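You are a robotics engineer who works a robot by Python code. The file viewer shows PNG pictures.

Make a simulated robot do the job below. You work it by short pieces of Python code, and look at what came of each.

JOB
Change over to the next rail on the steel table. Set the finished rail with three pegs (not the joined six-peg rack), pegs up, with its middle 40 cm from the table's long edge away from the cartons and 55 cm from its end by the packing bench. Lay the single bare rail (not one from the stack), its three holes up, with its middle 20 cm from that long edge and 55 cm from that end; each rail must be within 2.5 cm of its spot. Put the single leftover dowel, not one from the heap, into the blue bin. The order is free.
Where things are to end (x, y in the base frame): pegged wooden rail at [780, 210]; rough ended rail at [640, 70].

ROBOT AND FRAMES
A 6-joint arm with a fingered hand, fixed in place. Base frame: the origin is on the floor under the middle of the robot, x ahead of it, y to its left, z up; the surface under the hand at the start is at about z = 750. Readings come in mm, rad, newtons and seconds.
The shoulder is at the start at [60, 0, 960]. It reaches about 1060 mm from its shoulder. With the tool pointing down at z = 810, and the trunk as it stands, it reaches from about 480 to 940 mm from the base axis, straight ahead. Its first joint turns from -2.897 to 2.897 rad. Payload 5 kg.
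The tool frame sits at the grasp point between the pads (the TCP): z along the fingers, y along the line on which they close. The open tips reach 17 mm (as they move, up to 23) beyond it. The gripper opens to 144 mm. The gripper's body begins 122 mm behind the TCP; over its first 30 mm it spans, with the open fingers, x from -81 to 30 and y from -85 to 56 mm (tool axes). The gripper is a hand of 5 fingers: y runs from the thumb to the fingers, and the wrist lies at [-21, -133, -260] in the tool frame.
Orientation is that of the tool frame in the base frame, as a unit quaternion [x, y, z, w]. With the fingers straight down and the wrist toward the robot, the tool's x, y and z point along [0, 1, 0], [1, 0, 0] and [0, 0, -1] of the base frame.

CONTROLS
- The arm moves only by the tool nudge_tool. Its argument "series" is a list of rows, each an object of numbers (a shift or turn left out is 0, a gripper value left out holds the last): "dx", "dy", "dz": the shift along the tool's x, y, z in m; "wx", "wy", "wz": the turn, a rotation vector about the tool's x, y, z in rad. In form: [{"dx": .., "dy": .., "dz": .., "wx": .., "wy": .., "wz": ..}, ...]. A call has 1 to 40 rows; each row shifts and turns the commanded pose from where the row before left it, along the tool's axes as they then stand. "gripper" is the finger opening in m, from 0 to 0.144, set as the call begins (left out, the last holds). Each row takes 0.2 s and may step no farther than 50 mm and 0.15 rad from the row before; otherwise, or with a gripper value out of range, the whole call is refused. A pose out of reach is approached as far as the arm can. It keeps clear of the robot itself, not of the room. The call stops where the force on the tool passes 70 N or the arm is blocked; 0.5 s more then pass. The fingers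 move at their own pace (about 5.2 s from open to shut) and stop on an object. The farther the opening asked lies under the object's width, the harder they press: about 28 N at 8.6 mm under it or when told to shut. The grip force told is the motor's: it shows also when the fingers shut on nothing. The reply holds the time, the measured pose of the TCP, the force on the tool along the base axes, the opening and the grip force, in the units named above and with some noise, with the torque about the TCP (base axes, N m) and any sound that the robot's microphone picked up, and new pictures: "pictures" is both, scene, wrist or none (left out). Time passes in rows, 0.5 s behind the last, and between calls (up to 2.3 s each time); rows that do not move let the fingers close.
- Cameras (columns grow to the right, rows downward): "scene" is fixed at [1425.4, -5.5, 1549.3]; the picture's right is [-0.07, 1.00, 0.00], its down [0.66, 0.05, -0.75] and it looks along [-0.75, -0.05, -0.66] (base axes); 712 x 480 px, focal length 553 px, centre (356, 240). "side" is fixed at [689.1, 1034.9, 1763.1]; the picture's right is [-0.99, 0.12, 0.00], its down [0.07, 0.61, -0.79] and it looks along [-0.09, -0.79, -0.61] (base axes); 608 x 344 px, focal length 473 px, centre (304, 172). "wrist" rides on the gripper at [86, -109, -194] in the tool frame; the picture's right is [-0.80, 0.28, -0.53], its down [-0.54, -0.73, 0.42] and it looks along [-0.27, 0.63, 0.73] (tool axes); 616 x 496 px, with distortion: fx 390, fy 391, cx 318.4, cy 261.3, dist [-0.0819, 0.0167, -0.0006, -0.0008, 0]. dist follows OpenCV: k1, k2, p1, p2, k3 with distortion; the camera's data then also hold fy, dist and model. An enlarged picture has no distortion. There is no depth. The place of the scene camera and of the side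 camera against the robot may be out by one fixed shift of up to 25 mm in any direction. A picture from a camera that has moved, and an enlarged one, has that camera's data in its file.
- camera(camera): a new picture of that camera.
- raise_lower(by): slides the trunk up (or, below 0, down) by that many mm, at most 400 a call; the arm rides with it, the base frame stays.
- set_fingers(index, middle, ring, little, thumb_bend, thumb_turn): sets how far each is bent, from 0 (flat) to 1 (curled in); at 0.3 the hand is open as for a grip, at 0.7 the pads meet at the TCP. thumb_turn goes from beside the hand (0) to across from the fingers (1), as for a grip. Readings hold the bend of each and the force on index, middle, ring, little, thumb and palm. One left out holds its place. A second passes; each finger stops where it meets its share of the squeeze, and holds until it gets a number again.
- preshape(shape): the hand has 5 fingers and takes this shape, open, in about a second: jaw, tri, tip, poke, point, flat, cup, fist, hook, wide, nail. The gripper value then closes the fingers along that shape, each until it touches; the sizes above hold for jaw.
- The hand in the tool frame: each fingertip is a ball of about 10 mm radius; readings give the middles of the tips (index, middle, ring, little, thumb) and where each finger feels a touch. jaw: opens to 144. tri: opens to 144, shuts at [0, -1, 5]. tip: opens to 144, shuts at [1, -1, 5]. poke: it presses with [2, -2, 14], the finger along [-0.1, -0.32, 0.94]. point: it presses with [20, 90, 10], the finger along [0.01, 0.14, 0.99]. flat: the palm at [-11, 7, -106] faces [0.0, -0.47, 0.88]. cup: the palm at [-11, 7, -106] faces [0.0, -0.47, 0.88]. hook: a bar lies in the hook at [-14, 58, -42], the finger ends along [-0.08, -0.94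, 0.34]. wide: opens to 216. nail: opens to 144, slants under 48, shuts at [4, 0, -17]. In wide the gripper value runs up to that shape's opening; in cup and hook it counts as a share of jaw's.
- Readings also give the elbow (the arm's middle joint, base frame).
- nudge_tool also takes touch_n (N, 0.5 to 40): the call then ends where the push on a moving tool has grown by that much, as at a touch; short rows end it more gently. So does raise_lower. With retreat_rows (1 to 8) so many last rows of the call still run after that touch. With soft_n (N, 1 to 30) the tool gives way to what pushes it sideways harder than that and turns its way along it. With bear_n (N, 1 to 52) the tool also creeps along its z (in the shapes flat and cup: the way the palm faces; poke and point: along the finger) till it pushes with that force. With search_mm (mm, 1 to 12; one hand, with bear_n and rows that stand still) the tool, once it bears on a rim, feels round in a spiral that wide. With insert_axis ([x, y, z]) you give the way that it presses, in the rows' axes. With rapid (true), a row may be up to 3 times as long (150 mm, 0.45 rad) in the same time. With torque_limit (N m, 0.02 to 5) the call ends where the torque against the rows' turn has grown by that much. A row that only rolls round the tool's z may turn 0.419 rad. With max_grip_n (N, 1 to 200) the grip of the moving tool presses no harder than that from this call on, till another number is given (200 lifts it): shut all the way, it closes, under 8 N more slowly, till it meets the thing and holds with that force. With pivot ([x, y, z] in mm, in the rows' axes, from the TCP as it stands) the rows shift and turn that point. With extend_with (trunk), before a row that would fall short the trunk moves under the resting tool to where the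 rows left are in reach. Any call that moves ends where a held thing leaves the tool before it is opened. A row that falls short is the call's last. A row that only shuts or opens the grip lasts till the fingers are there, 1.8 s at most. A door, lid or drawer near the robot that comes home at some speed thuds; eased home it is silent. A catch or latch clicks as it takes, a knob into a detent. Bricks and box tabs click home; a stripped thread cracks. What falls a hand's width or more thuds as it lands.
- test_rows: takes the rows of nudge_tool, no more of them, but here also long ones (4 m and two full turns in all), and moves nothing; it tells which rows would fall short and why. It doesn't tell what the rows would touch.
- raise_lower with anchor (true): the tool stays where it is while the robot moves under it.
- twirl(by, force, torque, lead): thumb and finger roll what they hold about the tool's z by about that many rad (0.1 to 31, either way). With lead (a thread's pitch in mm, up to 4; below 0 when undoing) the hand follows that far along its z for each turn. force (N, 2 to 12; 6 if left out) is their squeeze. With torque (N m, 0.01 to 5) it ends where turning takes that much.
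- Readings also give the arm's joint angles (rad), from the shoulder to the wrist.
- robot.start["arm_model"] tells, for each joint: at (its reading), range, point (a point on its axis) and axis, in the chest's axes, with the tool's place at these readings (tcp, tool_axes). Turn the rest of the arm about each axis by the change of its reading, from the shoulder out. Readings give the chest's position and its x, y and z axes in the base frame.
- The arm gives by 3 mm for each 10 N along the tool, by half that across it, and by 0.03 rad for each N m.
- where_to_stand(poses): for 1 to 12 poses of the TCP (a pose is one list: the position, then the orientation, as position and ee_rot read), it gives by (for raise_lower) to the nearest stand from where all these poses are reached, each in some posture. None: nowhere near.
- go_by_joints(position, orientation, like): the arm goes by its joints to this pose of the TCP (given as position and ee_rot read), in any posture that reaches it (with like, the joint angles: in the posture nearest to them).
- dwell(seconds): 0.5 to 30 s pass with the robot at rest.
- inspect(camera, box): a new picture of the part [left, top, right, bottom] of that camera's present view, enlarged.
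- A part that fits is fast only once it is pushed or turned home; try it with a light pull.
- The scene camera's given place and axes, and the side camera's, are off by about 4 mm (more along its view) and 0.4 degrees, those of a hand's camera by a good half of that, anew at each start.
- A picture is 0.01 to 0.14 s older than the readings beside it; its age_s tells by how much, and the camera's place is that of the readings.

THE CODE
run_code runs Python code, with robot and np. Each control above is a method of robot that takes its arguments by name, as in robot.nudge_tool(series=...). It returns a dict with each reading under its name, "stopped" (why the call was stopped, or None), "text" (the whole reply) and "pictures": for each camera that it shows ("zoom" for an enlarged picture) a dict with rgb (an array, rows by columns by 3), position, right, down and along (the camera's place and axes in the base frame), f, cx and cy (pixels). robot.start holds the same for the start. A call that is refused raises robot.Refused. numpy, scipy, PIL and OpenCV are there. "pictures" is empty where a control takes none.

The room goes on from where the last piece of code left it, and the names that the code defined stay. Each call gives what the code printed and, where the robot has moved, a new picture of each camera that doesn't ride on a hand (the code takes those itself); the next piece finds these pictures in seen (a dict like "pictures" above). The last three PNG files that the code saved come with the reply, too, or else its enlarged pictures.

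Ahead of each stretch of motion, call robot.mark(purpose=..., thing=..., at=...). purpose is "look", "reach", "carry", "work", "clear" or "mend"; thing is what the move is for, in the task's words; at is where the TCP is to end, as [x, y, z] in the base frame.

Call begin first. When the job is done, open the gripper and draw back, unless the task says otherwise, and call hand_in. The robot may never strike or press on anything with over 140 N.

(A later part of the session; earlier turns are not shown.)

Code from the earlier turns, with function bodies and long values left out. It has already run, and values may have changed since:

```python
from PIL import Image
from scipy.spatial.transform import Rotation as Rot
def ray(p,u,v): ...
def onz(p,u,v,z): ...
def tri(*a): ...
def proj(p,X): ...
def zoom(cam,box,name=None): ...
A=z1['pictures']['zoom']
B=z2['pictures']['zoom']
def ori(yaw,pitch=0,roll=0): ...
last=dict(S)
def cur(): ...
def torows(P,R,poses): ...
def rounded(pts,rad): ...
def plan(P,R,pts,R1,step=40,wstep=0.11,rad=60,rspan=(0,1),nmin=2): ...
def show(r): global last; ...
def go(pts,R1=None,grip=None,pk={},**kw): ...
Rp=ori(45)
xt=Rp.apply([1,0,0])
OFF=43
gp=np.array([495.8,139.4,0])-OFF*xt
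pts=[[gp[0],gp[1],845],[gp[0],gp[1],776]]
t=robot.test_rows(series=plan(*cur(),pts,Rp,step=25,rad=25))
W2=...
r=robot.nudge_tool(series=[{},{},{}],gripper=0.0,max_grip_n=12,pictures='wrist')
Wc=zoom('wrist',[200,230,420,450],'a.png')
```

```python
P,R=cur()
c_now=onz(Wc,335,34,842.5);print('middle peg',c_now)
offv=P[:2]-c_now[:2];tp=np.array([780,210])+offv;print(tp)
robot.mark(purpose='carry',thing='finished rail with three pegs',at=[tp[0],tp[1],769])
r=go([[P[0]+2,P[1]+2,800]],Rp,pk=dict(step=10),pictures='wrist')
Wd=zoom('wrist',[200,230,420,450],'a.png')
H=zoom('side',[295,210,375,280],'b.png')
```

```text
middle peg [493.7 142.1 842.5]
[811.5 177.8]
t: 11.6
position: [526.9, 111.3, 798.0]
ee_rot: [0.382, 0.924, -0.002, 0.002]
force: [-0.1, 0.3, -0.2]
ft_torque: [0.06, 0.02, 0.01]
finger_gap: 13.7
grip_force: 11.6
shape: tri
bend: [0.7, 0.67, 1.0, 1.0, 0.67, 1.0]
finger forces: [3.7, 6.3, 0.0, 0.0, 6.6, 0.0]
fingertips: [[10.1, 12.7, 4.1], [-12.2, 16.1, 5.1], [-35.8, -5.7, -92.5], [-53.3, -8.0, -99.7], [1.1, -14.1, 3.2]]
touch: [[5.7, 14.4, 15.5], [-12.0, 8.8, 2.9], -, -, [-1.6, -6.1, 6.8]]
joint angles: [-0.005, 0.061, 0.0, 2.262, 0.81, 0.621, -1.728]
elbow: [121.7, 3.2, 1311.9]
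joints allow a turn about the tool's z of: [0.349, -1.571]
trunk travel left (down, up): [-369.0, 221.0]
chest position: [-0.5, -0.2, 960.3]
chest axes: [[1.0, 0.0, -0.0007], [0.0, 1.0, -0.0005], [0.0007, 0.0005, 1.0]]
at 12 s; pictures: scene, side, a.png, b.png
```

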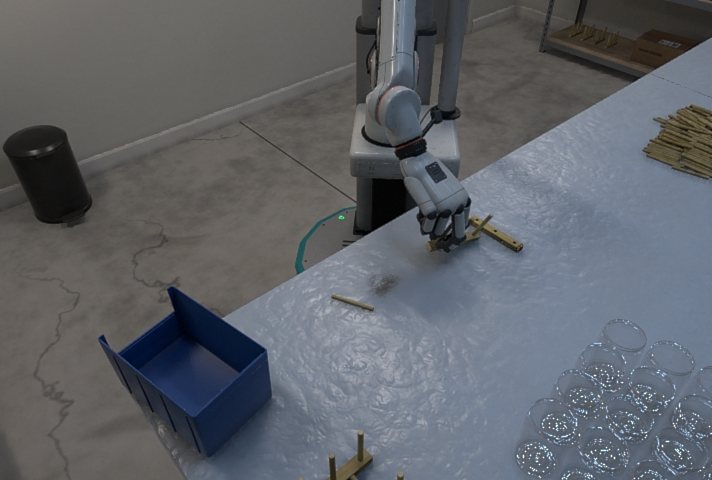

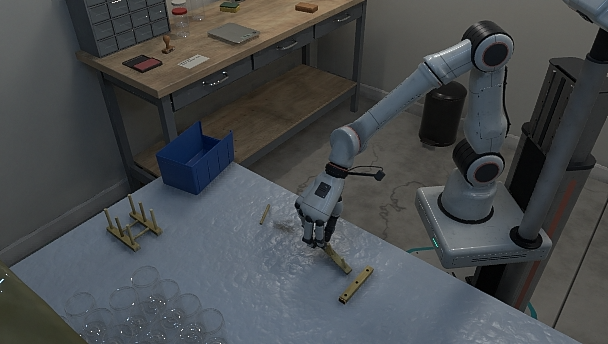

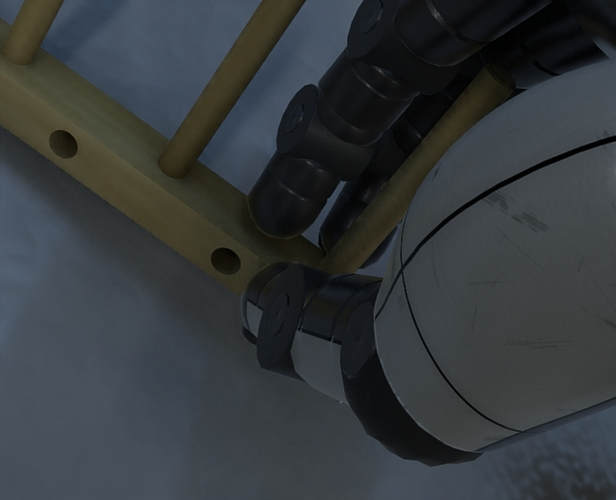

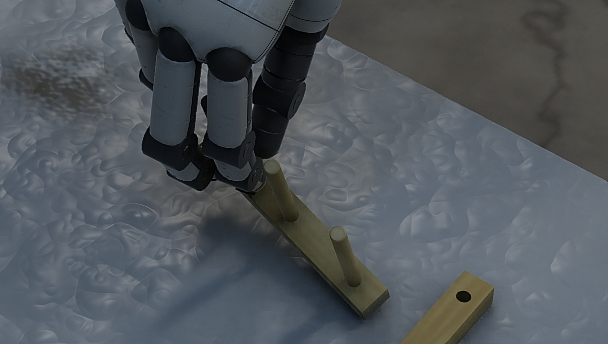

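```python
We=zoom('wrist',[90,160,400,440],'a.png')
H=zoom('side',[295,210,375,280],'b.png');H2=zoom('scene',[410,195,510,270],'c.png')
```

```text
at 12 s; pictures: a.png, b.png, c.png
```

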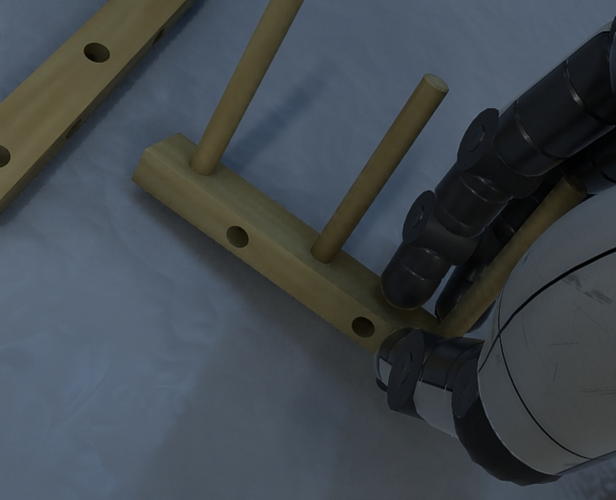

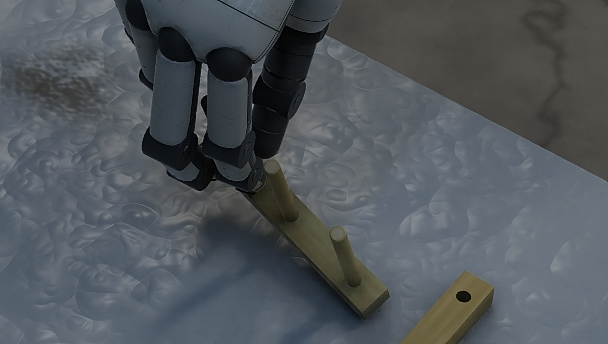

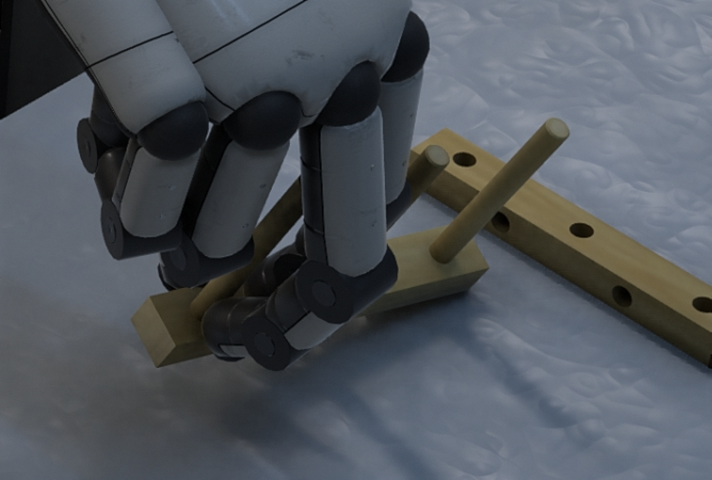

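```python
from scipy.optimize import least_squares
# per-camera shift from known points
known=[((455.6,241.7,765.5),(464,245),(344.5,232)),((493.1,279.3,765.5),(567,307),(306.5,275.5)),((417.8,203.9,765.5),(366.5,186),(381,190)),((495.6,139.8,842.5),(249,148),(276.5,72)),((457.7,177.5,842.5),(336,95),(332,103))]
def shifted(p,s):
    q=dict(p);q['position']=np.array(p['position'])+s;return q
def fit(p,i):
    f=lambda s:np.r_[np.concatenate([proj(shifted(p,s),k[0])-k[i] for k in known]),0.2*(s-np.array([0,3.5,12.5]))]
    return least_squares(f,np.zeros(3)).x
sS=fit(A,1);sD=fit(B,2);print(sS,sD)
cS=lambda p:shifted(p,sS);cD=lambda p:shifted(p,sD)
t3=tri((cS(H2),557,128),(cD(H),338.5,233));f3=tri((cS(H2),442,253),(cD(H),354,281),(We,203,165))
t2=tri((cS(H2),436,156),(cD(H),272,166),(We,435,83));f2=tri((cD(H),290,216),(We,323,253))
print(t3,f3,t2,f2)
up=(t3[0]-f3[0])+(t2[0]-f2[0]);up/=np.linalg.norm(up);ax=(t3[0]-t2[0])+(f3[0]-f2[0]);ax/=np.linalg.norm(ax)
P,R=cur()
np.set_printoptions(precision=3)
print('up',up,R.inv().apply(up),'ax',ax,R.inv().apply(ax))
np.set_printoptions(precision=1)
ax-=up*(ax@up);ax/=np.linalg.norm(ax);sd=np.cross(up,ax);c=f2[0]
Rr=Rot.from_matrix(np.array([ax,sd,up]).T)
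for a in (-68,68):
    for b in(-10,10): print(a,b,c+Rr.apply([a,b,-15]))
for k in (0,1,4): print(k,'tip',Rr.inv().apply(P+R.apply(last['fingertips'][k])-c),'touch',Rr.inv().apply(P+R.apply(last['touch'][k])-c))
print('TCP in rail',Rr.inv().apply(P-c),'end peg top in tool',R.inv().apply(c+Rr.apply([-53,0,77])-P))
```

```text
[ 0.6  1.1 17. ] [ 1.6  5.6 10.5]
(array([495.1, 216.5, 840.9]), [0.0, 0.0]) (array([477.7, 190.6, 770.5]), [0.3, 0.4, 0.6]) (array([524. , 173.8, 850.3]), [0.6, 0.6, 1.1]) (array([507.1, 146.9, 779.6]), [0.5, 0.5])
up [0.222 0.342 0.913] [ 0.079  0.397 -0.914] ax [-0.551  0.816 -0.176] [0.967 0.189 0.17 ]
-68 -10 [549.2  90.8 773.9]
-68 10 [533.1  81.5 781.3]
68 -10 [474.4 202.  750.5]
68 10 [458.3 192.7 757.9]
0 tip [-30.3  -3.2  11.1] touch [-32.3  -9.9   1. ]
1 tip [-51.  -11.9   9.8] touch [-52.6  -4.5   8.9]
4 tip [-44.2  19.1   0.6] touch [-44.7   9.9   0.2]
TCP in rail [-43.1   7.3   9. ] end peg top in tool [ -5.9  31.7 -61.1]
at 12 s; pictures: none, as the robot has not moved
```

```python
piv=c+Rr.apply([68,-10,-15])
axis=np.cross(up,[0,0,1]);ang=np.arcsin(np.linalg.norm(axis));axis/=np.linalg.norm(axis)
n=9;t=np.arange(1,n+1)/n;f=0.4*t+0.6*(0.5-0.5*np.cos(np.pi*t))
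poses=[(piv+Rot.from_rotvec(axis*ang*a).apply(P-piv),Rot.from_rotvec(axis*ang*a)*R) for a in f]
print(poses[-1][0],np.degrees(ang))
rows=torows(P,R,poses)
t=robot.test_rows(series=rows);print(t['text'])
if 'would fall short' not in t['text']:
    robot.mark(purpose='mend',thing='finished rail with three pegs',at=list(map(float,poses[-1][0])))
    r=robot.nudge_tool(series=rows,touch_n=3);show(r)
    We=zoom('wrist',[90,130,400,440],'a.png')
    H=zoom('side',[295,210,375,280],'b.png');H2=zoom('scene',[410,195,510,270],'c.png')
```

```text
[518.6  98.5 774.6] 24.062350539215682
every row is in reach
fingertips at the last pose, as now bent (base frame): [[520.0, 115.0, 777.0], [539.0, 102.0, 776.0], [519.0, 39.0, 855.0], [529.0, 23.0, 859.0], [509.0, 91.0, 767.0]]
t: 13.9
position: [518.6, 99.8, 779.6]
ee_rot: [0.374, 0.91, 0.173, 0.035]
force: [-0.1, 0.1, 0.0]
ft_torque: [0.02, -0.01, 0.02]
finger_gap: 10.5
grip_force: 12.2
shape: tri
bend: [0.71, 0.67, 1.0, 1.0, 0.68, 1.0]
finger forces: [0.0, 4.5, 0.0, 0.1, 5.9, 0.1]
fingertips: [[11.5, 9.7, 2.0], [-11.8, 15.1, 5.3], [-35.8, -5.7, -92.5], [-53.3, -8.0, -99.7], [0.7, -9.6, 1.8]]
touch: [-, [-5.7, 10.8, 15.3], -, -, [-4.0, -6.8, 9.7]]
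joint angles: [0.23, 0.152, 0.0, 2.429, 1.381, 0.97, -2.637]
elbow: [146.6, -19.7, 1305.7]
joints allow a turn about the tool's z of: [0.349, -0.698]
trunk travel left (down, up): [-369.0, 221.0]
chest position: [-0.5, -0.4, 960.3]
chest axes: [[1.0, 0.0, -0.0007], [0.0, 1.0, -0.0003], [0.0007, 0.0003, 1.0]]
stopped in row 9: the force on the tool changed by as much as was asked; the commanded pose now lies on the row's line, as far along as the tool got
at 14 s; pictures: scene, side, a.png, b.png, c.png
```

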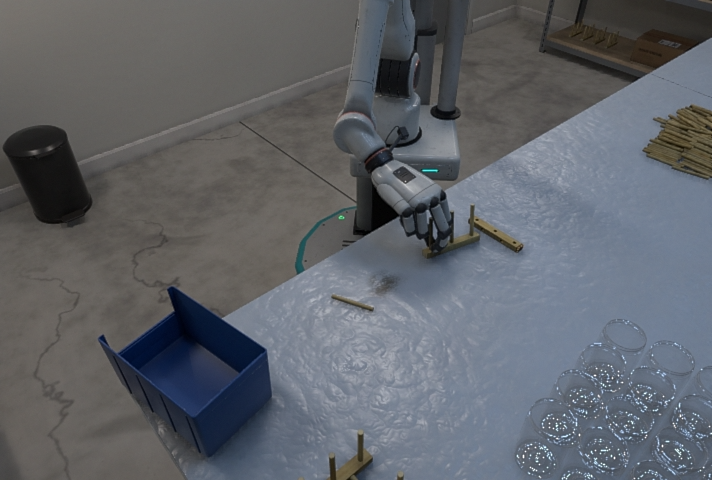

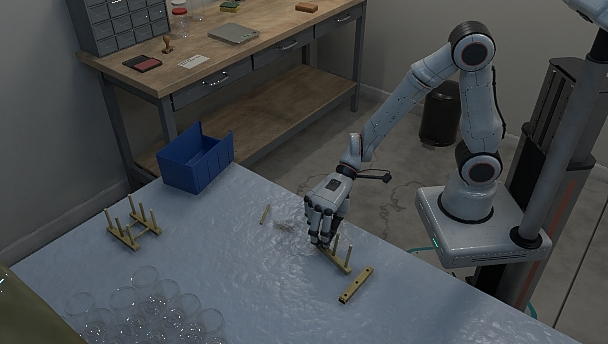

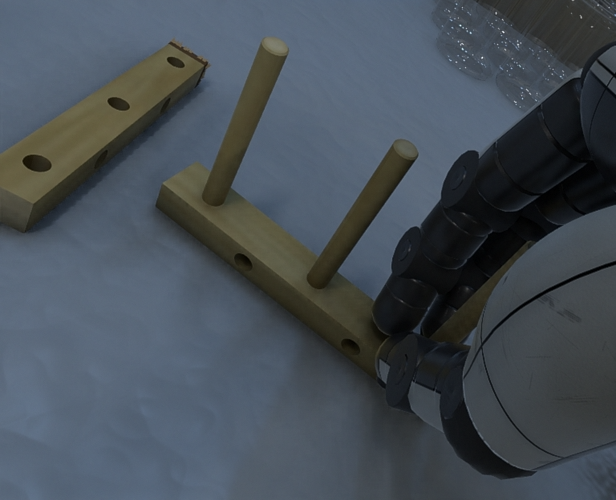

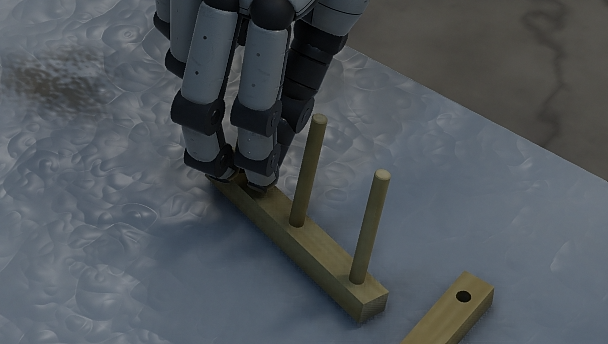

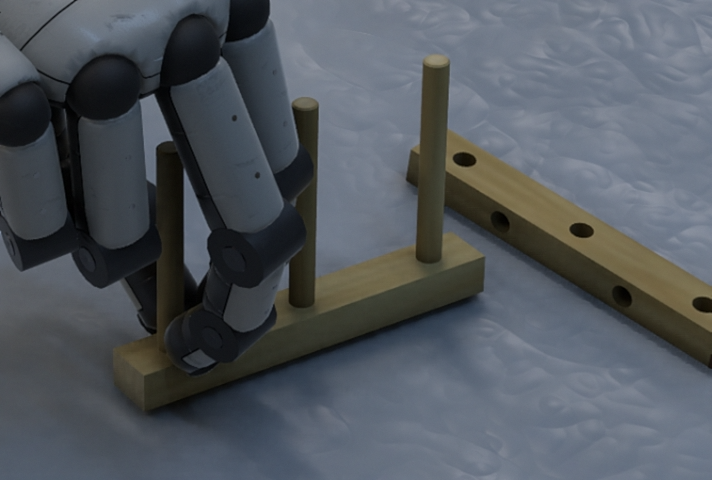

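```python
def railpose(t3,f3,t2,f2):
    up=(t3-f3)+(t2-f2);up/=np.linalg.norm(up);ax=(t3-t2)+(f3-f2);ax-=up*(ax@up);ax/=np.linalg.norm(ax)
    Rr=Rot.from_matrix(np.array([ax,np.cross(up,ax),up]).T);return f2,Rr
t3=tri((cS(H2),436,61),(cD(H),382,174),(We,275,46));f3=tri((cS(H2),428,256),(cD(H),356,278),(We,214,197))
t2=tri((cS(H2),305,103),(cD(H),319,118),(We,406,149));f2=tri((cS(H2),301,300),(cD(H),296,222),(We,318,279))
print(t3,f3,t2,f2)
c,Rr=railpose(t3[0],f3[0],t2[0],f2[0]);print(Rr.as_euler('ZYX',degrees=True))
P,R=cur()
for a in (-68,68):
    for b in(-10,10): print(a,b,c+Rr.apply([a,b,-15]))
for k in (0,1,2,3,4): print(k,'tip',Rr.inv().apply(P+R.apply(last['fingertips'][k])-c))
for a in(-53,0,53): print('peg top in tool',R.inv().apply(c+Rr.apply([a,0,77])-P),R.inv().apply(c+Rr.apply([a,0,0])-P))
```

```text
(array([464. , 179.5, 843. ]), [0.1, 0.5, 0.5]) (array([475.6, 185.6, 766.7]), [0.6, 0.4, 0.5]) (array([491.1, 133.7, 843.5]), [0.4, 0.3, 0.3]) (array([502.4, 140. , 766.9]), [0.7, 0.0, 0.7])
[120.6   0.3  -9.7]
-68 -10 [547.7  87.8 754.2]
-68 10 [530.8  77.7 750.8]
68 -10 [478.5 204.8 753.4]
68 10 [461.5 194.8 750.1]
0 tip [-29.4  -2.3  14.5]
1 tip [-50.1 -13.8   9.6]
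2 tip [-93.1  15.   98.5]
3 tip [-111.5   13.9  103.1]
4 tip [-44.2  13.5   9.9]
peg top in tool [ -3.5  13.7 -63. ] [-12.3  -0.5  12.1]
peg top in tool [ 47.5  25.6 -54.8] [38.7 11.4 20.4]
peg top in tool [ 98.5  37.6 -46.5] [89.6 23.4 28.6]
at 14 s; pictures: none, as the robot has not moved
```

```python
r=robot.nudge_tool(series=[{},{}],gripper=0.046);show(r)
We=zoom('wrist',[90,130,400,440],'a.png')
H=zoom('side',[295,210,375,280],'b.png');H2=zoom('scene',[410,195,510,270],'c.png')
```

```text
t: 15.1
position: [518.6, 99.9, 779.8]
ee_rot: [0.374, 0.91, 0.173, 0.035]
force: [0.0, 0.1, -0.8]
mean force: [0.13, 0.12, -0.02]
ft_torque: [0.01, 0.02, 0.02]
finger_gap: 47.1
grip_force: 0.1
shape: tri
bend: [0.57, 0.57, 0.95, 0.96, 0.57, 1.0]
finger forces: [0.0, 0.0, 0.1, 0.1, 0.0, 0.0]
fingertips: [[11.2, 32.8, 5.7], [-12.5, 33.3, 4.6], [-36.5, -9.8, -79.5], [-52.4, -10.8, -87.8], [0.5, -35.2, 3.8]]
joint angles: [0.23, 0.152, 0.0, 2.429, 1.381, 0.97, -2.637]
elbow: [146.6, -19.7, 1305.7]
joints allow a turn about the tool's z of: [0.349, -0.698]
trunk travel left (down, up): [-369.0, 221.0]
chest position: [-0.5, -0.4, 960.3]
chest axes: [[1.0, 0.0, -0.0007], [0.0, 1.0, -0.0003], [0.0007, 0.0003, 1.0]]
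at 15 s; pictures: scene, side, a.png, b.png, c.png
```

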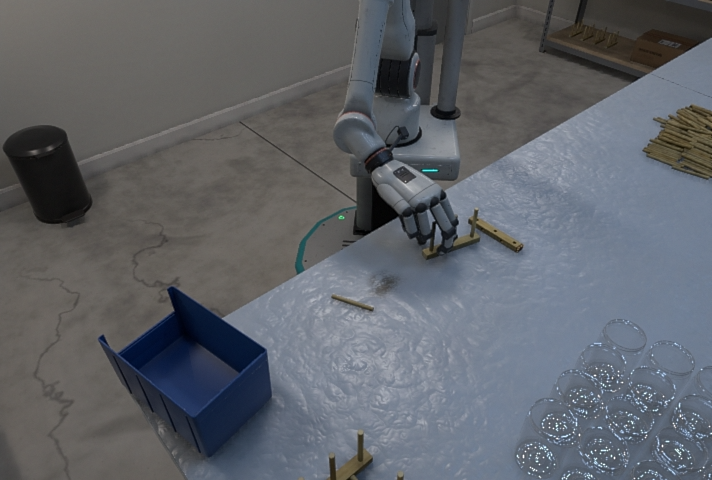

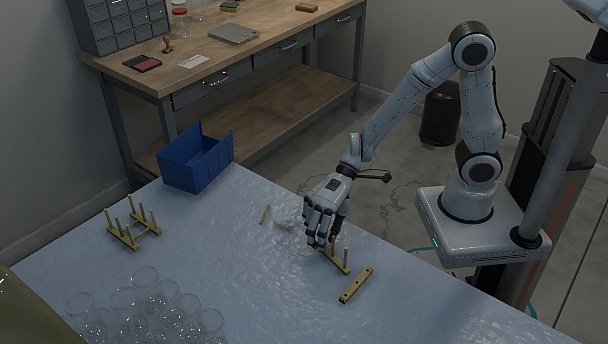

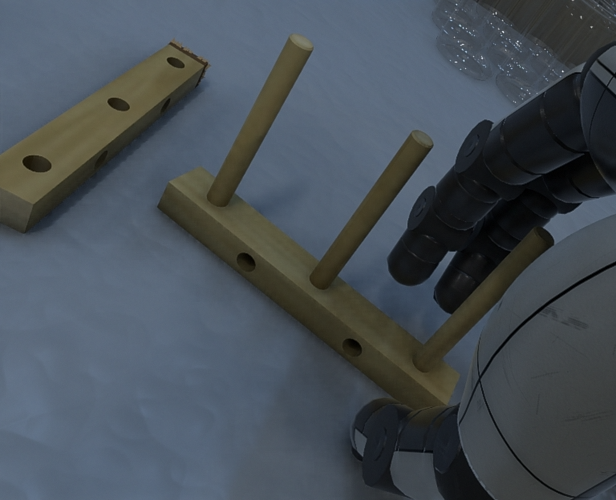

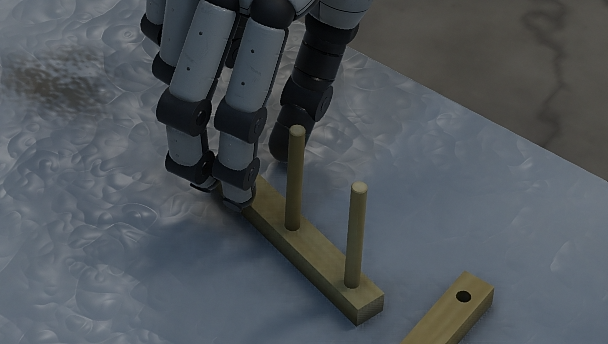

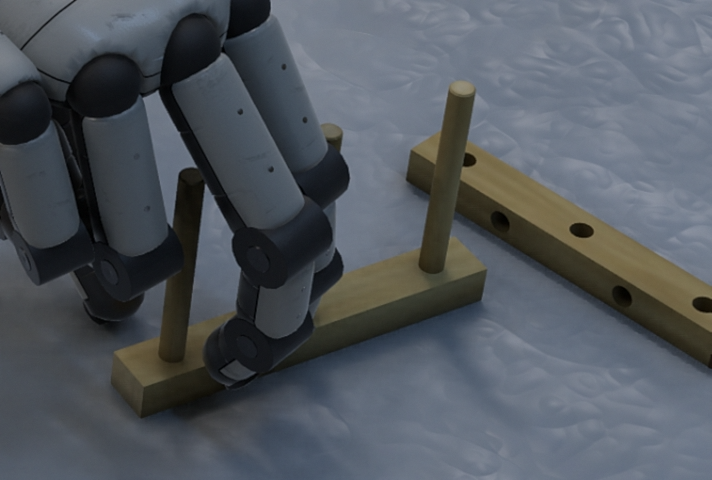

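```python
t3=tri((cS(H2),461,88),(cD(H),359,187),(We,301,43));f3=tri((cS(H2),432,266),(cD(H),352,282),(We,218,198))
t2=tri((cS(H2),329,130),(cD(H),297,130),(We,422,139));f2=tri((cD(H),293,226),(We,321,280))
print(t3,f3,t2,f2)
c,Rr=railpose(t3[0],f3[0],t2[0],f2[0]);e=Rr.as_euler('ZYX',degrees=True);print(e)
P,R=cur()
for k in (0,1,4): print(k,'tip',Rr.inv().apply(P+R.apply(last['fingertips'][k])-c))
yawp=e[0]-90;pg=(t2[0]+f2[0])/2
robot.mark(purpose='mend',thing='finished rail with three pegs',at=[float(pg[0]),float(pg[1]),815])
r=go([[P[0],P[1],850],[pg[0],pg[1],872]],ori(yawp),grip=70,pk=dict(step=25,rad=30,rspan=(0.1,1)))
show(robot.preshape(shape='tip'))
Wf=zoom('wrist',[135,270,325,440],'a.png')
```

```text
(array([478.1, 186.6, 842.5]), [0.2, 0.3, 0.3]) (array([478.4, 186.9, 765. ]), [0.6, 0.5, 0.4]) (array([504.7, 140.8, 843. ]), [0.4, 0.2, 0.4]) (array([504.8, 140.4, 764.9]), [0.7, 0.7])
[119.9   0.1  -0.1]
0 tip [-22.6 -20.3  21.4]
1 tip [-45.3 -27.   21. ]
4 tip [-49.4  39.1  -0.7]
t: 16.9
position: [506.5, 138.5, 873.5]
ee_rot: [0.503, 0.864, -0.001, -0.002]
force: [-0.2, -0.2, 0.2]
ft_torque: [-0.03, -0.02, -0.01]
finger_gap: 69.0
grip_force: 0.0
shape: tri
bend: [0.5, 0.51, 0.95, 0.96, 0.51, 1.0]
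finger forces: [0.1, 0.0, 0.0, 0.0, 0.0, 0.1]
fingertips: [[12.2, 45.5, 6.1], [-12.4, 45.5, 4.9], [-36.1, -10.7, -78.6], [-52.4, -10.8, -87.8], [-0.6, -46.8, 3.6]]
joint angles: [-0.161, -0.18, 0.0, 2.302, 0.365, 0.529, -0.881]
elbow: [36.6, -3.5, 1314.7]
joints allow a turn about the tool's z of: [0.0, -1.745]
trunk travel left (down, up): [-369.0, 221.0]
chest position: [-0.7, -0.1, 960.3]
chest axes: [[1.0, -0.0001, -0.0004], [0.0001, 1.0, -0.0006], [0.0004, 0.0006, 1.0]]
t: 17.8
position: [506.4, 138.3, 873.5]
ee_rot: [0.502, 0.865, 0.0, -0.001]
force: [0.2, -0.5, -0.5]
ft_torque: [-0.03, 0.01, 0.03]
finger_gap: 132.7
grip_force: 0.1
shape: tip
bend: [0.31, 0.91, 0.95, 0.96, 0.32, 0.97]
finger forces: [0.0, 0.0, 0.1, 0.0, 0.0, 0.1]
fingertips: [[3.4, 81.0, 4.8], [-14.1, -3.2, -63.2], [-36.1, -10.7, -78.6], [-52.4, -10.8, -87.8], [-0.1, -81.7, 2.8]]
joint angles: [-0.159, -0.18, 0.0, 2.302, 0.37, 0.529, -0.888]
elbow: [36.6, -3.5, 1314.7]
trunk travel left (down, up): [-369.0, 221.0]
chest position: [-0.7, -0.1, 960.3]
chest axes: [[1.0, 0.0, -0.0004], [0.0, 1.0, -0.0006], [0.0004, 0.0006, 1.0]]
at 18 s; pictures: scene, side, a.png
```

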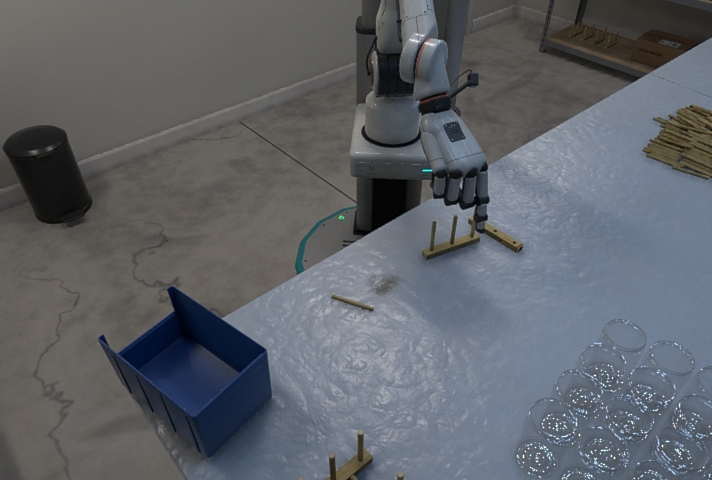

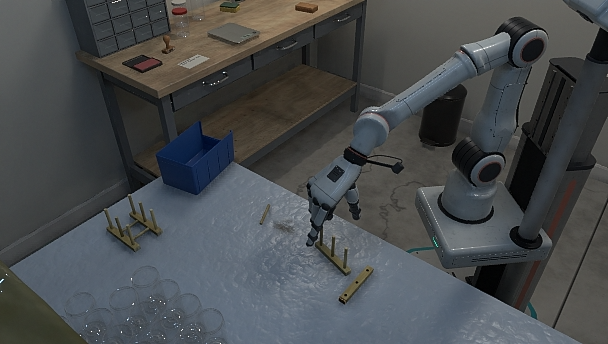

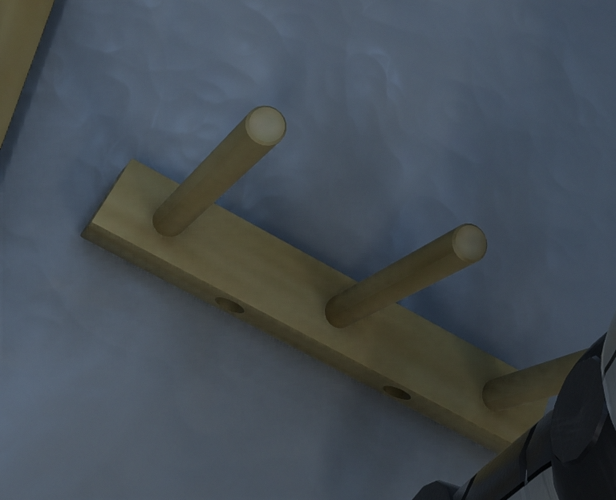

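```python
pt=onz(Wf,469,243,842.5);print(pt,onz(Wf,341,312,765.5),onz(Wf,266,126,842.5))
pg2=(pt+pg)/2
for yw in (yawp,35,40,45):
    Rg=ori(yw);g=pg2-Rg.apply([1,-0.5,0]);g[2]=820
    t=robot.test_rows(series=plan(*cur(),[g],Rg,step=6));print(yw,t['text'][:200])
    if 'would fall short' not in t['text']: break
r=go([g],Rg,grip=26,pk=dict(step=5),pictures='wrist')
Wg=zoom('wrist',[200,230,420,450],'a.png')
H=zoom('side',[295,200,375,280],'b.png');H2=zoom('scene',[410,180,510,270],'c.png')
```

```text
[504.  142.  842.5] [504.  141.5 765.5] [477.2 188.1 842.5]
29.870364503276463 every row is in reach
fingertips at the last pose, as now bent (base frame): [[575.0, 185.0, 814.0], [508.0, 130.0, 880.0], [514.0, 107.0, 896.0], [521.0, 92.0, 906.0], [433.0, 101.0, 815.0]]
t: 21.5
position: [505.5, 143.3, 817.5]
ee_rot: [0.502, 0.865, 0.0, -0.001]
force: [0.1, -0.5, 0.6]
ft_torque: [0.01, 0.01, 0.0]
finger_gap: 29.8
grip_force: 0.0
shape: tip
bend: [0.64, 0.93, 0.95, 0.96, 0.63, 1.0]
finger forces: [0.1, 0.1, 0.1, 0.0, 0.0, 0.0]
fingertips: [[4.5, 22.1, 4.7], [-15.2, -5.6, -66.9], [-34.7, -10.8, -79.2], [-52.4, -10.8, -87.8], [-0.3, -24.2, 3.8]]
joint angles: [-0.169, -0.087, 0.0, 2.367, 0.62, 0.374, -1.066]
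elbow: [67.7, -0.7, 1315.8]
joints allow a turn about the tool's z of: [0.0, -1.92]
trunk travel left (down, up): [-369.0, 221.0]
chest position: [-0.6, -0.1, 960.3]
chest axes: [[1.0, 0.0, -0.0005], [0.0, 1.0, -0.0006], [0.0005, 0.0006, 1.0]]
at 22 s; pictures: scene, side, a.png, b.png, c.png
```

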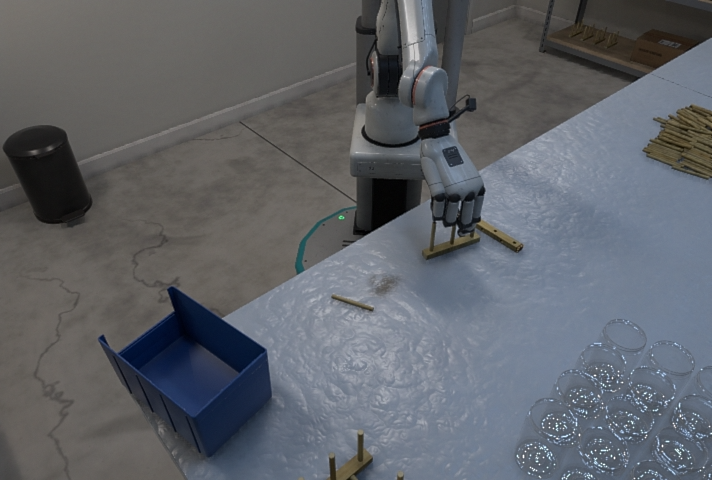

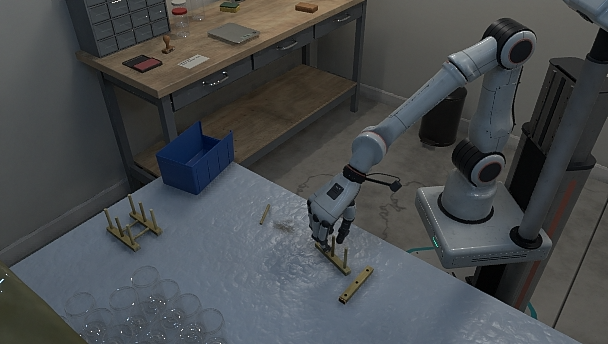

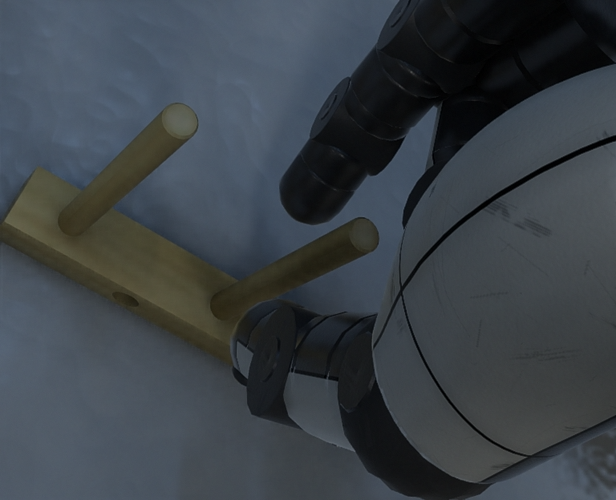

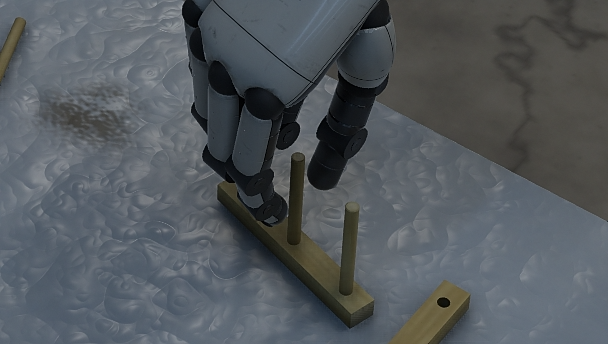

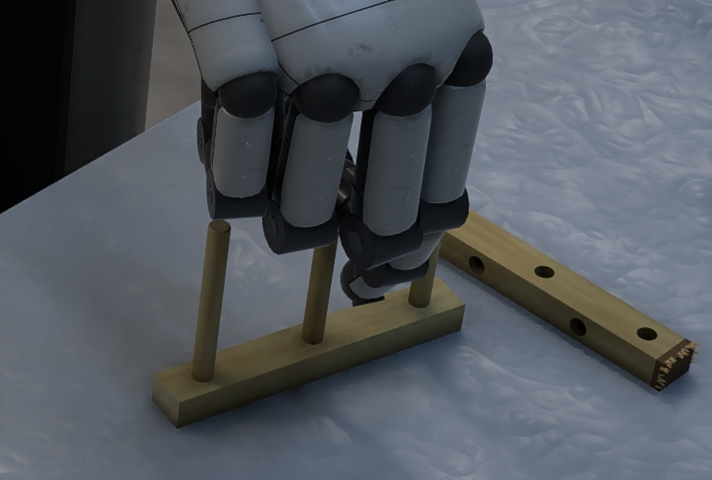

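```python
P,R=cur()
a=onz(Wg,364,234,842.5);b=onz(Wg,225,304,765.5)
print(a,b,R.inv().apply(a-P),R.inv().apply(b-P))
for k in (0,4): 
    X=P+R.apply(last['fingertips'][k]);print(proj(Wg,X),proj(cD(H),X),proj(cS(H2),X))
ti=tri((Wg,311,192),(cD(H),272,208),(cS(H2),362,280));print(ti,R.inv().apply(ti[0]-P))
pp=tri((Wg,364,234),(cD(H),298,157));print(pp,R.inv().apply(pp[0]-P))
th=onz(cD(H),324,174,813.7);print(R.inv().apply(th-P))
```

```text
[504.  141.9 842.5] [504.3 142.  765.5] [ -0.4  -2.  -25. ] [-0.6 -1.6 52. ]
[313.7 184.3] [273.3 212.1] [370.9 279. ]
[277.  339.8] [324.4 175.4] [296.7 214. ]
(array([522. , 155.4, 811.8]), [1.7, 1.4, 0.5]) [ 2.3 20.4  5.7]
(array([504.5, 141.5, 842.7]), [0.7, 0.7]) [ -1.   -1.8 -25.2]
[ -1.4 -24.7   3.8]
at 22 s; pictures: none, as the robot has not moved
```

```python
r=robot.nudge_tool(series=[{'dx':-0.0015},{},{}],gripper=0.0,max_grip_n=8);show(r)
Wg=zoom('wrist',[200,230,420,450],'a.png')
H=zoom('side',[295,200,375,280],'b.png');H2=zoom('scene',[410,180,510,270],'c.png')
```

```text
t: 22.6
position: [505.7, 142.1, 817.0]
ee_rot: [0.502, 0.865, 0.0, -0.001]
force: [-0.6, -0.9, -0.1]
mean force: [0.01, 0.36, 0.24]
ft_torque: [0.01, 0.01, 0.02]
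finger_gap: 10.0
grip_force: 0.0
shape: tip
bend: [0.67, 0.93, 0.95, 0.96, 0.68, 1.0]
finger forces: [0.0, 0.0, 0.0, 0.1, 0.1, 0.0]
fingertips: [[7.0, 14.2, 5.9], [-17.8, -7.0, -67.4], [-34.7, -10.8, -79.2], [-52.4, -10.8, -87.8], [0.1, -14.0, 3.6]]
joint angles: [-0.164, -0.087, 0.0, 2.368, 0.627, 0.375, -1.077]
elbow: [67.7, -0.7, 1315.8]
joints allow a turn about the tool's z of: [0.0, -1.92]
trunk travel left (down, up): [-369.0, 221.0]
chest position: [-0.6, -0.1, 960.3]
chest axes: [[1.0, 0.0, -0.0005], [0.0, 1.0, -0.0006], [0.0005, 0.0006, 1.0]]
at 23 s; pictures: scene, side, a.png, b.png, c.png
```

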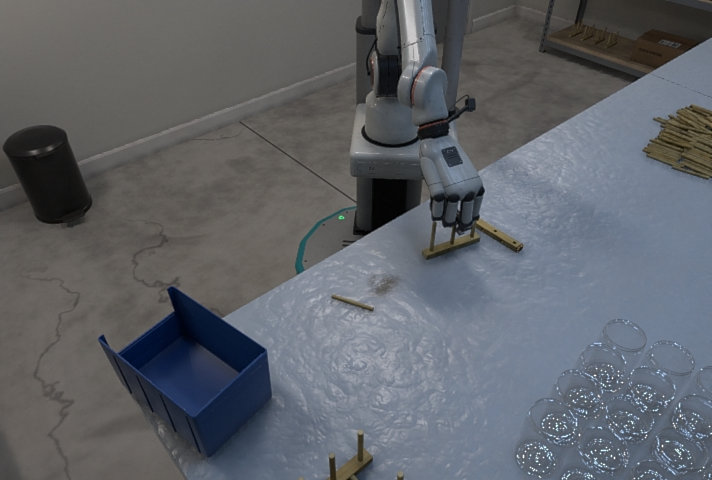

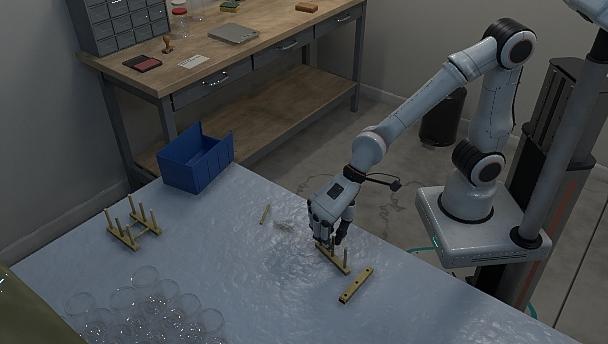

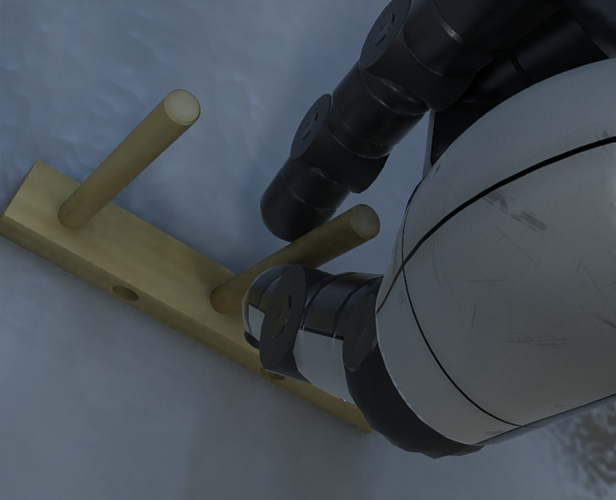

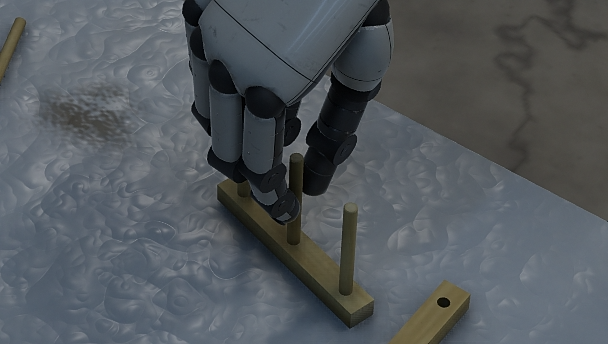

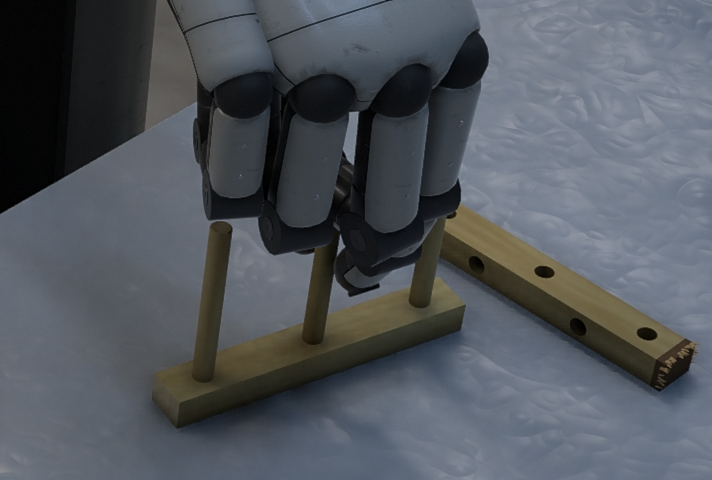

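```python
show(robot.dwell(seconds=0.5))
Wg=zoom('wrist',[200,230,420,450],'a.png')
H=zoom('side',[295,200,375,280],'b.png');H2=zoom('scene',[410,180,510,270],'c.png')
```

```text
t: 23.2
position: [505.8, 142.1, 816.9]
ee_rot: [0.502, 0.865, 0.0, -0.001]
force: [-0.5, -0.6, 0.1]
mean force: [-0.18, 0.38, 0.22]
ft_torque: [0.0, 0.0, 0.0]
finger_gap: 7.6
grip_force: 7.5
shape: tip
bend: [0.68, 0.94, 0.96, 0.97, 0.68, 1.0]
finger forces: [3.4, 0.1, 0.1, 0.0, 3.4, 0.0]
fingertips: [[5.2, 12.4, 5.8], [-16.8, -4.3, -68.3], [-35.1, -9.5, -80.0], [-50.9, -11.8, -89.0], [-0.6, -11.6, 3.9]]
touch: [[1.7, 5.6, 5.1], -, -, -, [-0.6, -4.0, 4.5]]
joint angles: [-0.164, -0.087, 0.0, 2.37, 0.628, 0.375, -1.079]
elbow: [67.7, -0.7, 1315.8]
trunk travel left (down, up): [-369.0, 221.0]
chest position: [-0.6, -0.1, 960.3]
chest axes: [[1.0, 0.0, -0.0005], [0.0, 1.0, -0.0006], [0.0005, 0.0006, 1.0]]
at 24 s; pictures: scene, side, a.png, b.png, c.png
```

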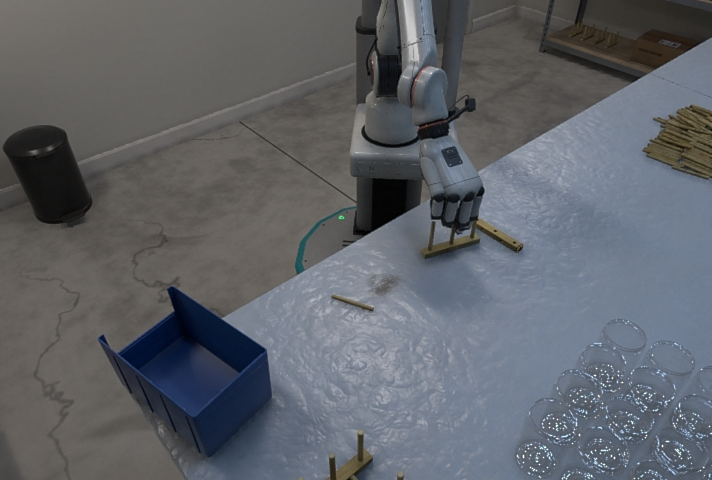

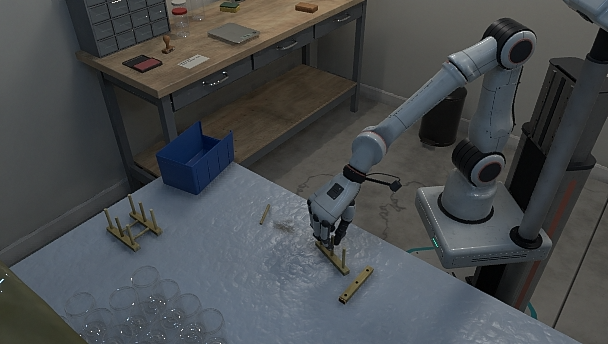

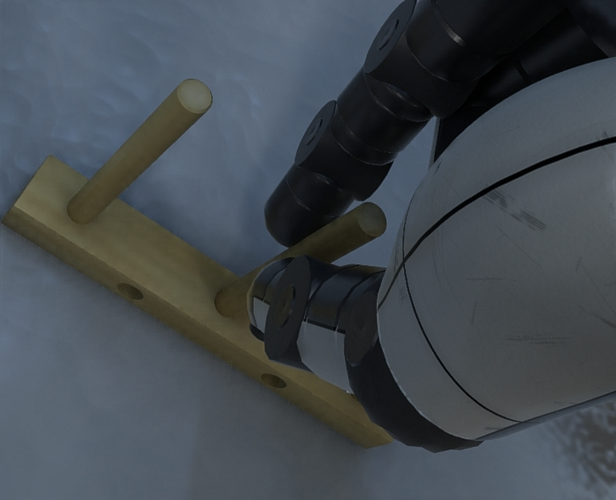

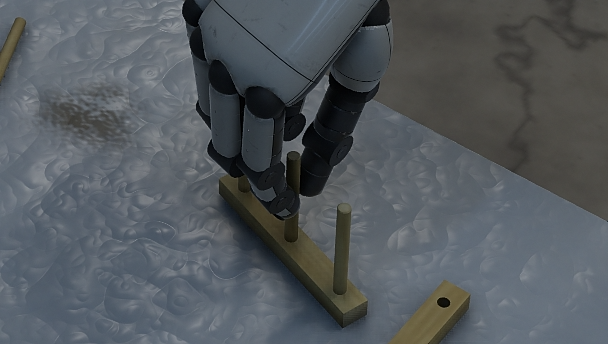

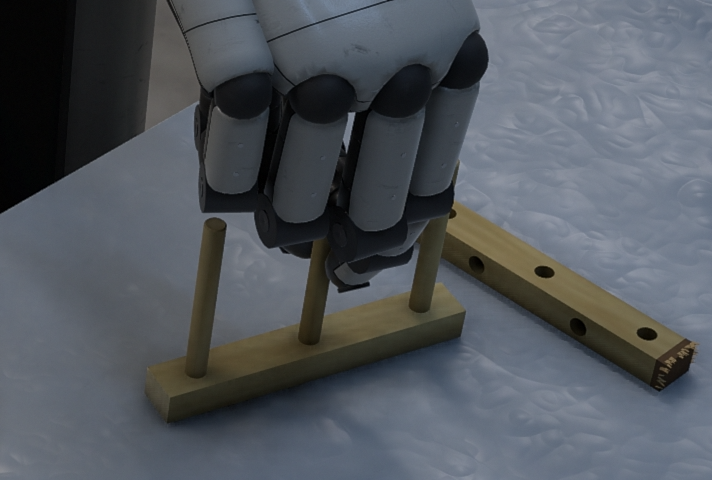

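```python
P,R=cur();zgrip=P[2]
robot.mark(purpose='carry',thing='finished rail with three pegs',at=[780,210,817])
r=go([[P[0]+1,P[1],828],[P[0]+12,P[1]+3,838]],R,pk=dict(step=7,rad=8))
Wg=zoom('wrist',[200,230,420,450],'a.png')
H=zoom('side',[295,200,375,280],'b.png');H2=zoom('scene',[410,180,510,270],'c.png')
```

```text
t: 25.1
position: [516.2, 145.3, 839.2]
ee_rot: [0.502, 0.865, 0.0, -0.001]
force: [-0.1, -0.5, 0.3]
ft_torque: [0.01, -0.01, -0.04]
finger_gap: 5.6
grip_force: 8.2
shape: tip
bend: [0.68, 1.0, 1.0, 1.0, 0.69, 1.0]
finger forces: [6.3, 0.0, 0.1, 0.0, 6.1, 0.0]
fingertips: [[1.3, 12.0, 4.8], [-12.6, -3.3, -83.0], [-34.8, -6.9, -93.3], [-52.3, -9.0, -100.5], [-2.8, -11.3, 3.5]]
touch: [[-1.3, 5.7, 5.1], -, -, -, [-3.0, -2.3, 4.2]]
joint angles: [-0.166, -0.093, 0.0, 2.313, 0.506, 0.429, -0.977]
elbow: [65.6, -2.0, 1316.7]
joints allow a turn about the tool's z of: [0.0, -1.745]
trunk travel left (down, up): [-369.0, 221.0]
chest position: [-0.6, -0.1, 960.3]
chest axes: [[1.0, 0.0, -0.0005], [0.0, 1.0, -0.0006], [0.0005, 0.0006, 1.0]]
at 25 s; pictures: scene, side, a.png, b.png, c.png
```

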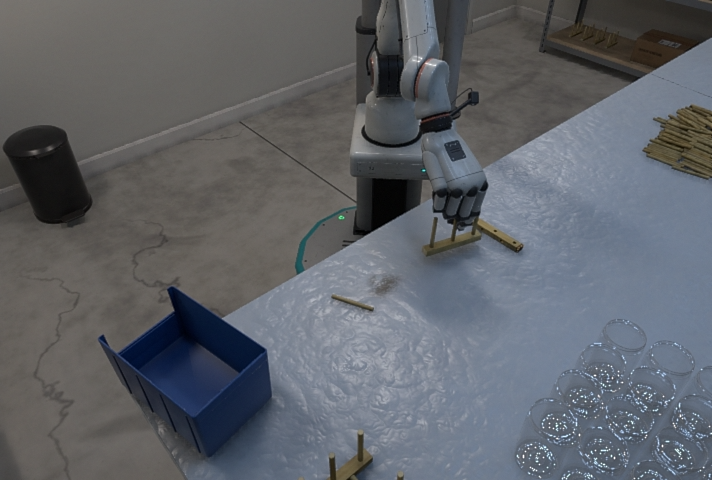

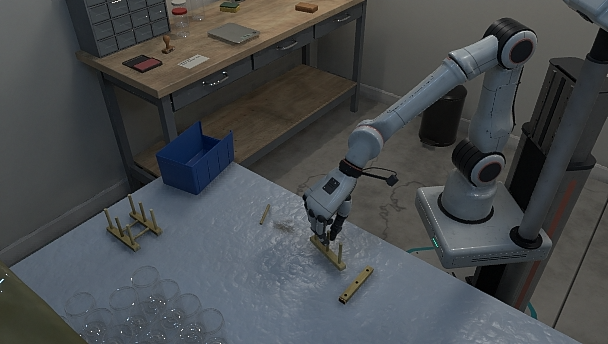

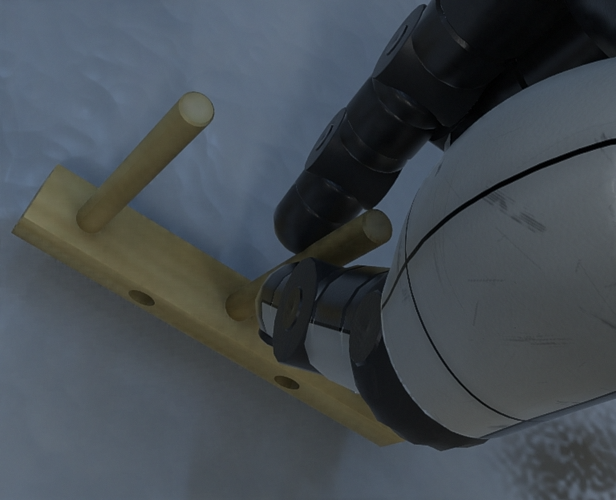

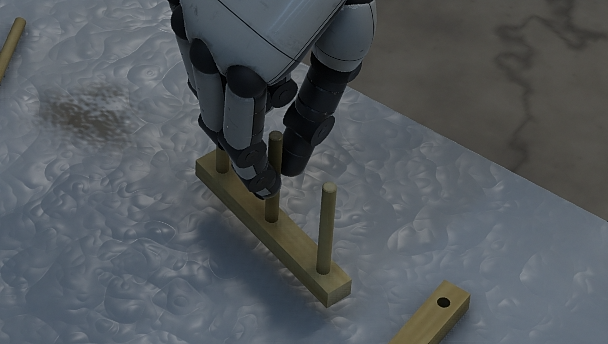

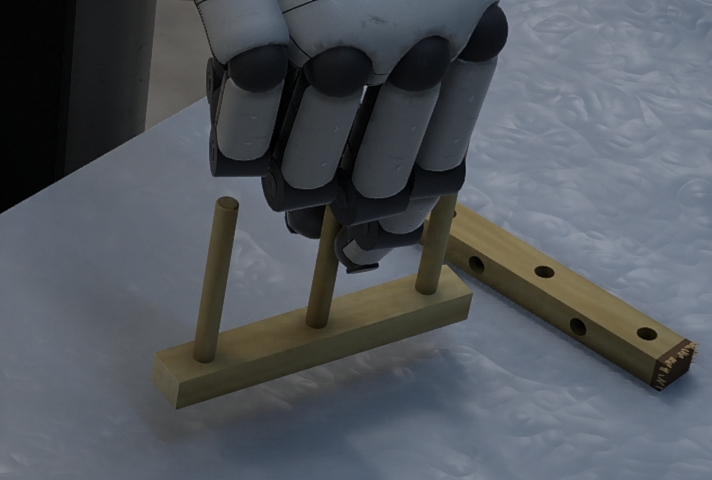

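```python
t3=tri((cD(H),329,188),(Wg,196,109));f3=tri((cS(H2),426,288),(cD(H),323,269),(Wg,90,219))
t2=tri((cD(H),276,135),(Wg,377,226));f2=tri((cS(H2),316,322),(cD(H),272,217),(Wg,239,307))
c,Rr=railpose(t3[0],f3[0],t2[0],f2[0]);e=Rr.as_euler('ZYX',degrees=True);P,R=cur()
ct=R.inv().apply(c-P);print(c,e,ct)
Rt=ori(45);g=np.array([780,210,0])-Rt.apply(ct)
pts=[[g[0],g[1],842],[g[0],g[1],823]]
t=robot.test_rows(series=plan(P,R,pts,Rt,step=28,rad=25));print(t['text'][:200])
if 'would fall short' not in t['text']:
    r=go(pts,Rt,pk=dict(step=28,rad=25,rspan=(0,0.85)))
    Wg=zoom('wrist',[200,230,420,450],'a.png')
    H=zoom('side',[185,215,295,315],'b.png');H2=zoom('scene',[440,240,590,370],'c.png')
```

```text
[520.5 139.8 788.1] [118.5   2.3   1.2] [-7.   1.1 51.1]
every row is in reach
fingertips at the last pose, as now bent (base frame): [[782.0, 223.0, 818.0], [782.0, 203.0, 906.0], [795.0, 184.0, 916.0], [806.0, 172.0, 923.0], [769.0, 203.0, 819.0]]
t: 29.5
position: [775.8, 213.7, 822.6]
ee_rot: [0.381, 0.924, -0.003, 0.003]
force: [0.4, -0.4, -0.8]
ft_torque: [-0.01, -0.01, 0.04]
finger_gap: 6.2
grip_force: 8.2
shape: tip
bend: [0.69, 1.0, 1.0, 1.0, 0.69, 1.0]
finger forces: [5.9, 0.0, 0.0, 0.0, 6.2, 0.0]
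fingertips: [[1.3, 12.0, 4.8], [-12.6, -3.3, -83.0], [-34.8, -6.9, -93.3], [-52.3, -9.0, -100.5], [-5.2, -11.9, 3.2]]
touch: [[-1.7, 6.1, 5.1], -, -, -, [-4.1, -2.4, 4.0]]
joint angles: [-0.164, 0.672, 0.0, 1.312, 0.367, 0.801, -1.197]
elbow: [308.8, 41.0, 1213.8]
joints allow a turn about the tool's z of: [0.349, -0.873]
trunk travel left (down, up): [-369.0, 221.0]
chest position: [2.2, 0.6, 960.9]
chest axes: [[1.0, 0.0, -0.0016], [0.0, 1.0, -0.0008], [0.0016, 0.0008, 1.0]]
at 30 s; pictures: scene, side, a.png, b.png, c.png
```

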